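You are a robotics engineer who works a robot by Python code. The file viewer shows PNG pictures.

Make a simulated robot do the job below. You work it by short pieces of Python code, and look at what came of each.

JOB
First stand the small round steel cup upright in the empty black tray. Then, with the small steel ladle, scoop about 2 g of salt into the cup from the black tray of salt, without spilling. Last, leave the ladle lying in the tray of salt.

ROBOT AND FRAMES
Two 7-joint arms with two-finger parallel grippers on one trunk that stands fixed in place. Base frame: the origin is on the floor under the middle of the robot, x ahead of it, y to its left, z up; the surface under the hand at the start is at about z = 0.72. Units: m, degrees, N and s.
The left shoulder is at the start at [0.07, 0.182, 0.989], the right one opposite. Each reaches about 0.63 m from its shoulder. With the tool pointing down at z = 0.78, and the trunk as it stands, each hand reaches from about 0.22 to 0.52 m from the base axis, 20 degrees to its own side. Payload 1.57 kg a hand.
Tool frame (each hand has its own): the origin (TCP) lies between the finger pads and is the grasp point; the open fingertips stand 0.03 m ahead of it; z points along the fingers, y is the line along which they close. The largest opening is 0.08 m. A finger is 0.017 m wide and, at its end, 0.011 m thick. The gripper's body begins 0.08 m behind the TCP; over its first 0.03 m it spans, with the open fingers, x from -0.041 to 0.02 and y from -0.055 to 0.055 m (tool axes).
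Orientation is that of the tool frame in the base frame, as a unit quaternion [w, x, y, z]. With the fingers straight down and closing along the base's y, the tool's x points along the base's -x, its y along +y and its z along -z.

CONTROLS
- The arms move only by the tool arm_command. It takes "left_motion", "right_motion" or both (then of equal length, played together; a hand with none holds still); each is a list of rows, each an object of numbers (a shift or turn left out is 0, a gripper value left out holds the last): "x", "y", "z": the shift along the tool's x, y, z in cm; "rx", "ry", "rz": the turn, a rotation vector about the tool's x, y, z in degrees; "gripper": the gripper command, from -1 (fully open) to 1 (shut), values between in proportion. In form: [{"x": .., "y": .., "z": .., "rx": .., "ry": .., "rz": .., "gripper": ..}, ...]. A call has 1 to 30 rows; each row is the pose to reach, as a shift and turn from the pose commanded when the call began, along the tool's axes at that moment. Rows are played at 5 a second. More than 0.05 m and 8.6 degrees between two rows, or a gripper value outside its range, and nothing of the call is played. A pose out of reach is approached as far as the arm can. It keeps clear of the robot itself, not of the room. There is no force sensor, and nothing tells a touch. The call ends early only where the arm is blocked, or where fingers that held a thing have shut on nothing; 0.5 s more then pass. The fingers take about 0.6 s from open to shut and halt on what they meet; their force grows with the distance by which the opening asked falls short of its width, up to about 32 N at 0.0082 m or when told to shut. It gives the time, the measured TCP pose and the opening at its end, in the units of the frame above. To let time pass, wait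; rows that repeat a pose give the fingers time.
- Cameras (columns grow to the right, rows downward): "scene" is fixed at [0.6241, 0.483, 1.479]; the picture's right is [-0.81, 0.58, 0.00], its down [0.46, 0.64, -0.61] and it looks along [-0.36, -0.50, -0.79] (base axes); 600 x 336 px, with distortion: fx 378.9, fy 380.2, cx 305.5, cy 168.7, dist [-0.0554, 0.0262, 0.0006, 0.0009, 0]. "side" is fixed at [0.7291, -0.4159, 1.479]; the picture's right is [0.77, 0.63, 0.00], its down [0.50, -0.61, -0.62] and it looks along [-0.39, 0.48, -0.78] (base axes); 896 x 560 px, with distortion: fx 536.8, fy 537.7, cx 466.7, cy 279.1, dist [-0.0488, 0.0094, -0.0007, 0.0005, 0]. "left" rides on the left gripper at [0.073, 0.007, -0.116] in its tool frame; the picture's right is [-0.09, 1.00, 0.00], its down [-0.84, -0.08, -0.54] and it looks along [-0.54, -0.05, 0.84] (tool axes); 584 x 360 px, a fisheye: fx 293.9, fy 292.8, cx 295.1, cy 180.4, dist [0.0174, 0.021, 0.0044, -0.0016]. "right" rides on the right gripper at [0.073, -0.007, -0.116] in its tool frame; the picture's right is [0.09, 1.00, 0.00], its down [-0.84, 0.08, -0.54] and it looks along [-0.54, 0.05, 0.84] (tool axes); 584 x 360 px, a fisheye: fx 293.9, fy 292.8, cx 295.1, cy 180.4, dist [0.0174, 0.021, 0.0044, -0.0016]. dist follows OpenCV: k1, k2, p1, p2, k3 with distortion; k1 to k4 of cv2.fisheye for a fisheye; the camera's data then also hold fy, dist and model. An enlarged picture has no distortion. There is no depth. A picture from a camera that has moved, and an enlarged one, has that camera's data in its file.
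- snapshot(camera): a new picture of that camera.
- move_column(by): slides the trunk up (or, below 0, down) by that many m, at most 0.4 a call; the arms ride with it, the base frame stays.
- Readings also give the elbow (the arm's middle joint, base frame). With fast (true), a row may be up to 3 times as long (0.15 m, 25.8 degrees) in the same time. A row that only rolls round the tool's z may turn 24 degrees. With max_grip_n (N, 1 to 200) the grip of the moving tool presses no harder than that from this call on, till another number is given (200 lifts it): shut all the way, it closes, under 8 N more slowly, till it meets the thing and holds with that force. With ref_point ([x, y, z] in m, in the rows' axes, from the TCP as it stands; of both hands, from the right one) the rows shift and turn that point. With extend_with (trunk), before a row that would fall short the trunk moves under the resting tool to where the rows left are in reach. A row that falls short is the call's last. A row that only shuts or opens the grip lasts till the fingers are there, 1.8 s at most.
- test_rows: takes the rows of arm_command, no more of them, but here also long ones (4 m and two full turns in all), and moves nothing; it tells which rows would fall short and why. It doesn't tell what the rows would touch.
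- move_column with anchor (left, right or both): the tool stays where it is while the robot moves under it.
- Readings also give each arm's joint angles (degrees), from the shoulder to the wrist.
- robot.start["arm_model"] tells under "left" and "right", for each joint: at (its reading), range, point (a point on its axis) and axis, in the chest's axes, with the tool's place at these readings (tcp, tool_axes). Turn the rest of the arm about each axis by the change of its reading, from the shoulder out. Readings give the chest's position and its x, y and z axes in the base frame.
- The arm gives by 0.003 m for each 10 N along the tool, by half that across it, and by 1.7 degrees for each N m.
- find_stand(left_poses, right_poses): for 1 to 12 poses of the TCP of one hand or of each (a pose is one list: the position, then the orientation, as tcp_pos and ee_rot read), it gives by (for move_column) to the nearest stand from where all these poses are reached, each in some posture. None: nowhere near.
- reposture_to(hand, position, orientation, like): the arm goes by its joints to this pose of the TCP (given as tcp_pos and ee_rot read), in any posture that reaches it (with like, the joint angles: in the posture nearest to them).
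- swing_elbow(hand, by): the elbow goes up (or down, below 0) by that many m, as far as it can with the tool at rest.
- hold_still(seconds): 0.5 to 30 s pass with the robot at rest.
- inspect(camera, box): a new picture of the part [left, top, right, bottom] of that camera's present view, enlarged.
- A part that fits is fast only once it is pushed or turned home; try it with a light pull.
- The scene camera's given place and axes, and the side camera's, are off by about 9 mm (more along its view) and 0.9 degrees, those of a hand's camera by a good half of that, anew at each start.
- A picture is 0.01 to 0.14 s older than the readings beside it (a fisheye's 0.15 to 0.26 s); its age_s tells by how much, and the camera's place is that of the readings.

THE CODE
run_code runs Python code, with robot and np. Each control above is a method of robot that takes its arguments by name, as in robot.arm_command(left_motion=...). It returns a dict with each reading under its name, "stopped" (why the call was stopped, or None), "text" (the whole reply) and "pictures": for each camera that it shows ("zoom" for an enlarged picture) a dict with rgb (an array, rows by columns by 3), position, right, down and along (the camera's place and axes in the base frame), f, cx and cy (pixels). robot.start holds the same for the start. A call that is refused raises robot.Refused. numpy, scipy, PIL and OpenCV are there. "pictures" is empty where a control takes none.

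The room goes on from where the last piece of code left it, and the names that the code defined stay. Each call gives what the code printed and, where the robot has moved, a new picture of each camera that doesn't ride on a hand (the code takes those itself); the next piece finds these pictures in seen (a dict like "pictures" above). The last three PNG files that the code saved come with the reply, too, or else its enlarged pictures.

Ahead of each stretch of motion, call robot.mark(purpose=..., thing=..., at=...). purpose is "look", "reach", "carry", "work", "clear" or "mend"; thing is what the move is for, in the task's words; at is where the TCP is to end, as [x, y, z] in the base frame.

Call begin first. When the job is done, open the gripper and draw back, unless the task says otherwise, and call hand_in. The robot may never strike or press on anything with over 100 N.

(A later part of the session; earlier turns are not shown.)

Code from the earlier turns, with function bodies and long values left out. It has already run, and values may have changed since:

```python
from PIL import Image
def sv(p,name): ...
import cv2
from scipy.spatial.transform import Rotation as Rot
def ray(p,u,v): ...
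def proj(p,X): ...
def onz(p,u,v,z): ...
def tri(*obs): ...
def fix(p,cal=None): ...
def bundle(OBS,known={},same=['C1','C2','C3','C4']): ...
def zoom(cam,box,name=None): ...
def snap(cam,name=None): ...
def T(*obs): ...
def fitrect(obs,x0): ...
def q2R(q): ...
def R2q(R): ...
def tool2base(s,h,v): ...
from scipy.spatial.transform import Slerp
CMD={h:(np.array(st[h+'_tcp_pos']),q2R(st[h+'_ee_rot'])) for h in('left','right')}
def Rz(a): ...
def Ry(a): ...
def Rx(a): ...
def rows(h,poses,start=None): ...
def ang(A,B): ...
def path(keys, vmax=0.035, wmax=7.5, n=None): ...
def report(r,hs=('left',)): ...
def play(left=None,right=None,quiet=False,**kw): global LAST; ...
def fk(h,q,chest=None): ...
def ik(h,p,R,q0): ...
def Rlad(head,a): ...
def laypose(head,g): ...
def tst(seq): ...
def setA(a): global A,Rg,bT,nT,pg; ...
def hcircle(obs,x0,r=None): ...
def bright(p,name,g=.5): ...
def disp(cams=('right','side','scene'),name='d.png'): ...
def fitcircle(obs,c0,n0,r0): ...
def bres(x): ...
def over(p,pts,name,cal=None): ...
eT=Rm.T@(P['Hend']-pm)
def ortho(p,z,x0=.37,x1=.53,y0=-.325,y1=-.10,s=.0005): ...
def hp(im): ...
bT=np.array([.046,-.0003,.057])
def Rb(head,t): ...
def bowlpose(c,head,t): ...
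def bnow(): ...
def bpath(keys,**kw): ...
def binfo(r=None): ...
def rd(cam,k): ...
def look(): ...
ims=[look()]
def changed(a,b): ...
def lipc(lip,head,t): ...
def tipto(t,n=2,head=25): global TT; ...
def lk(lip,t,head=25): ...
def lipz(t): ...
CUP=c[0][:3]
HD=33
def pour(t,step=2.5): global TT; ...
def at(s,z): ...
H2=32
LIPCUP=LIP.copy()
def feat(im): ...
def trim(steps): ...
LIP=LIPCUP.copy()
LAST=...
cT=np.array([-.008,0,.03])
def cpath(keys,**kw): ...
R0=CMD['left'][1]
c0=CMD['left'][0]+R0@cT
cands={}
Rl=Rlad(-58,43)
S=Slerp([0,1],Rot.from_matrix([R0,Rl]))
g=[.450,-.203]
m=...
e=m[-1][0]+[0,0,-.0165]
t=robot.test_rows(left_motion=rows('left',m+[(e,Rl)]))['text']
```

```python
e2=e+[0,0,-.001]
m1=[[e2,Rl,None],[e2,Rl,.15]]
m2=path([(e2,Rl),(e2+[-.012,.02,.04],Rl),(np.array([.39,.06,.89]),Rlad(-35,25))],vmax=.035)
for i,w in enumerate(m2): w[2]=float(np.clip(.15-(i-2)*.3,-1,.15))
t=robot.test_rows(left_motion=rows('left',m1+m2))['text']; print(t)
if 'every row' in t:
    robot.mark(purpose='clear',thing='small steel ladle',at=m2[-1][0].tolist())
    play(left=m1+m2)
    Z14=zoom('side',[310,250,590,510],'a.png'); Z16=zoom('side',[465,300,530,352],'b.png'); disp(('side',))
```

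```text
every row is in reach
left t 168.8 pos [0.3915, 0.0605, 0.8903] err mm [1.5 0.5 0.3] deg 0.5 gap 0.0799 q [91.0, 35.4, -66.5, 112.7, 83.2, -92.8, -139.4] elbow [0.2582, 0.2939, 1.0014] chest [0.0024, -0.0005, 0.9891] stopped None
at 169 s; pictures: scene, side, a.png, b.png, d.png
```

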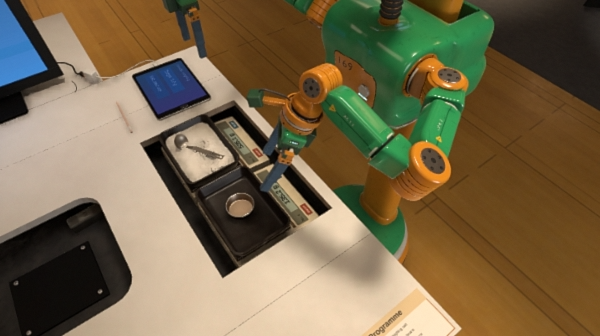

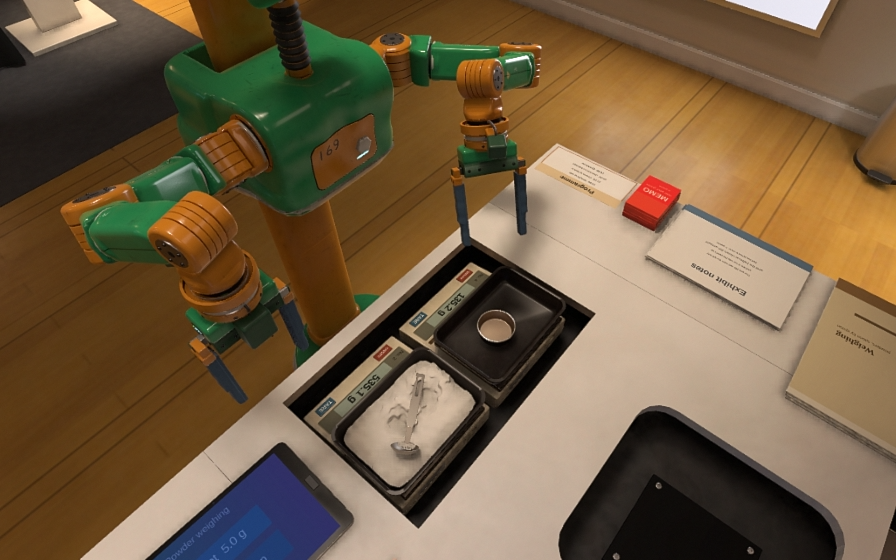

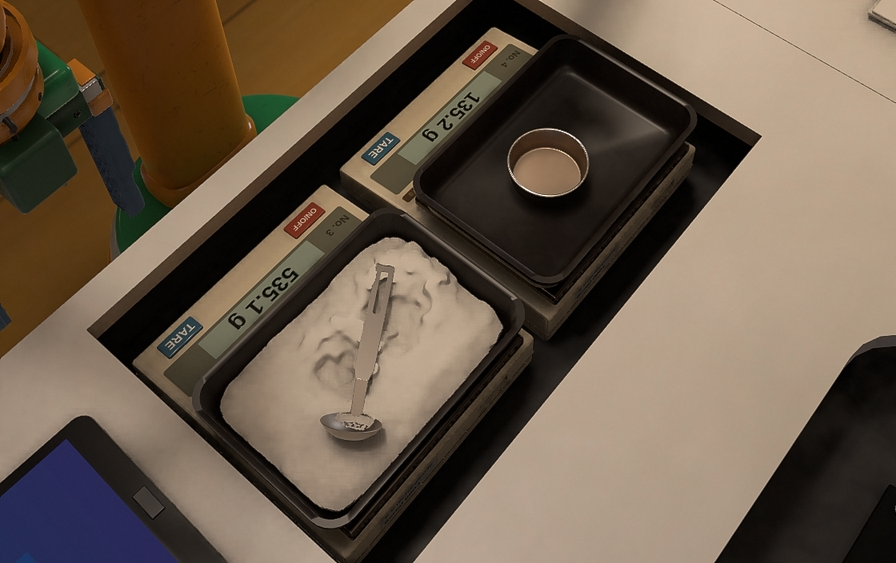

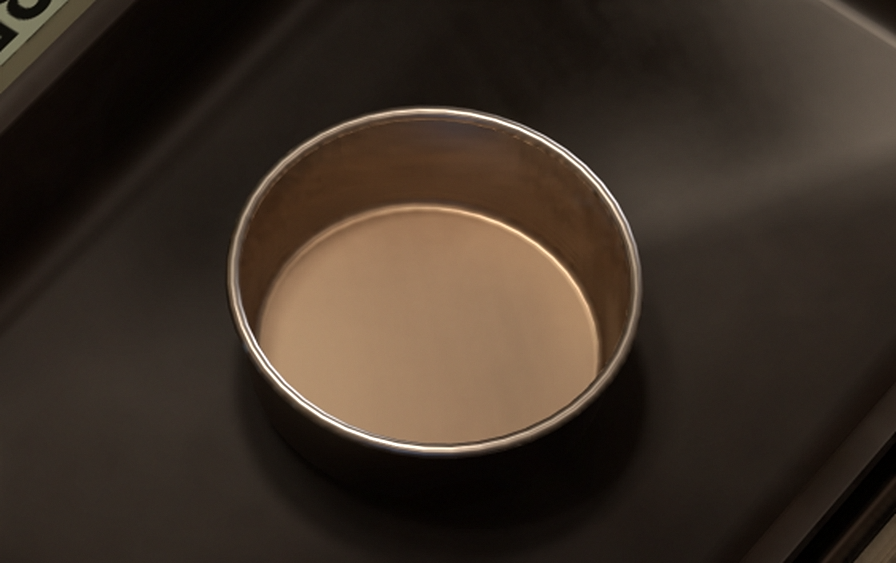

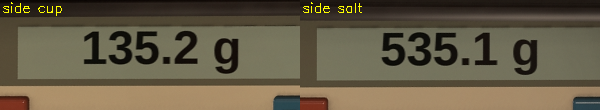

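```python
s=fix(snap('left')); c=proj(s,CUP)[0]; print(c)
bright(zoom('left',[c[0]-45,max(0,c[1]-45),c[0]+45,c[1]+45]),'a.png',.75)
bright(zoom('scene',[185,155,300,262]),'b.png',.7)
```

```text
[300.6384  73.8202]
at 169 s; pictures: a.png, b.png
```

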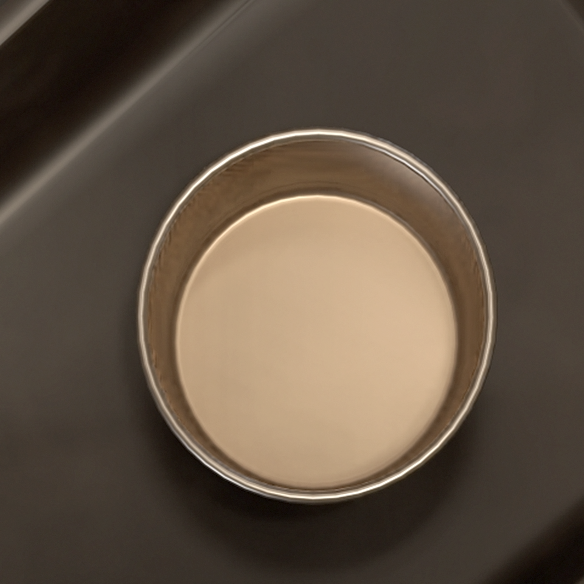

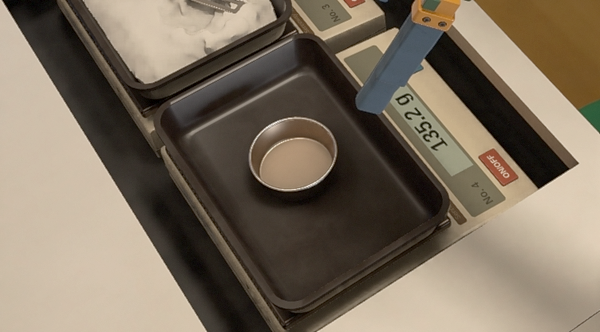

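```python
def enh(cam,box):
    a=np.mean([zoom(cam,box)['rgb'].astype('f4') for i in range(3)],0); g=a.mean(2)
    return np.hstack([a,np.repeat(np.clip(128+14*(cv2.GaussianBlur(g,(0,0),1.2)-cv2.GaussianBlur(g,(0,0),10)),0,255)[...,None],3,2)]).astype('uint8')
Image.fromarray(enh('left',[268,42,334,108])).save('a.png')
Image.fromarray(enh('left',[215,0,385,160])).save('b.png')
```

```text
at 169 s; pictures: a.png, b.png
```

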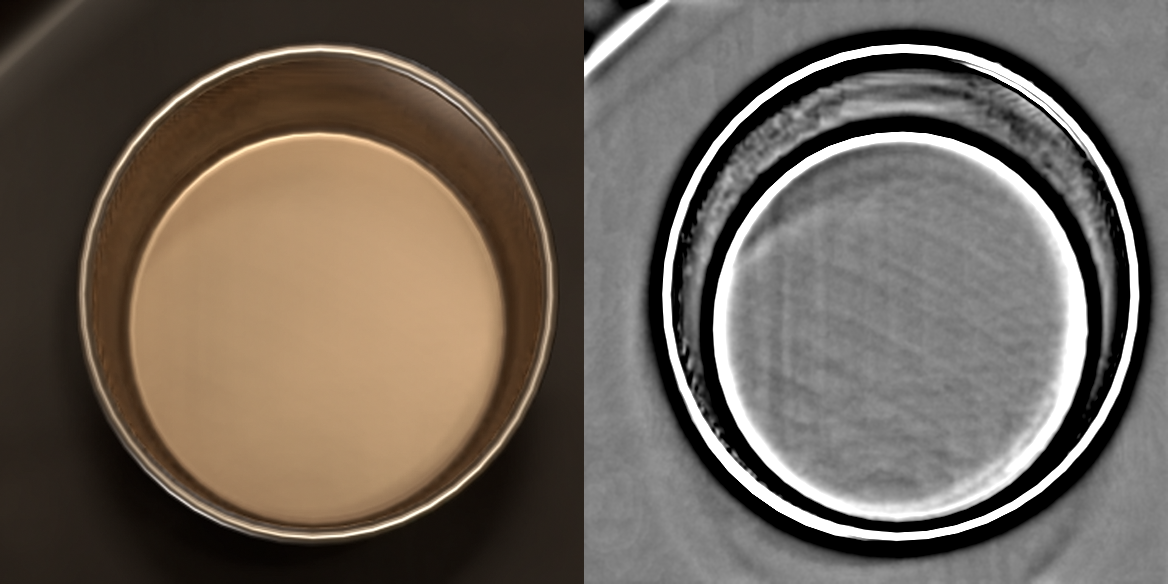

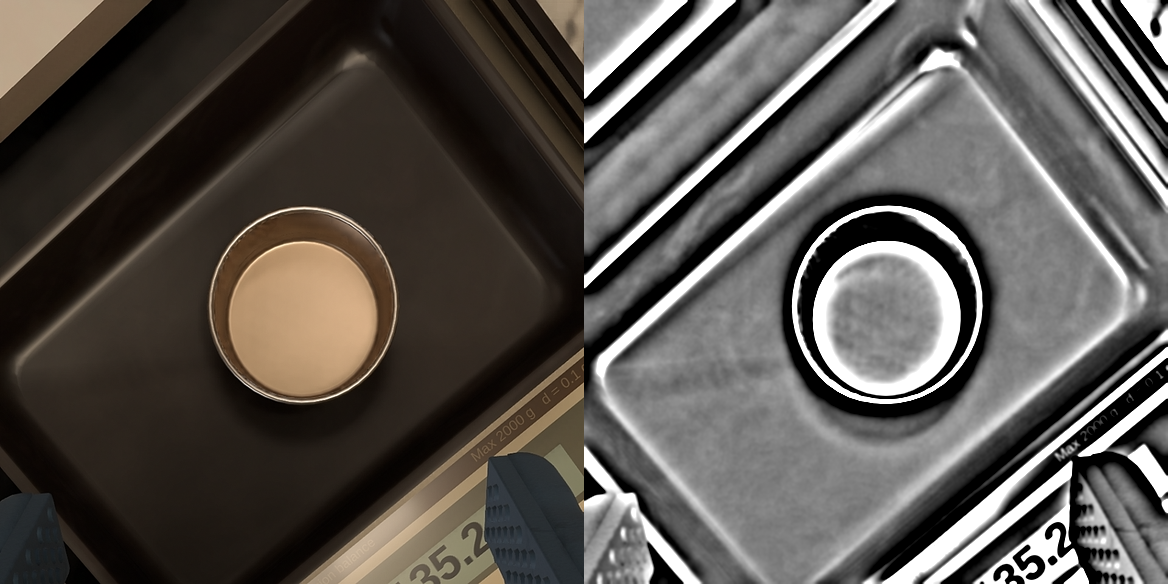

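Request:
hand_in()

```text
Handed in.
```

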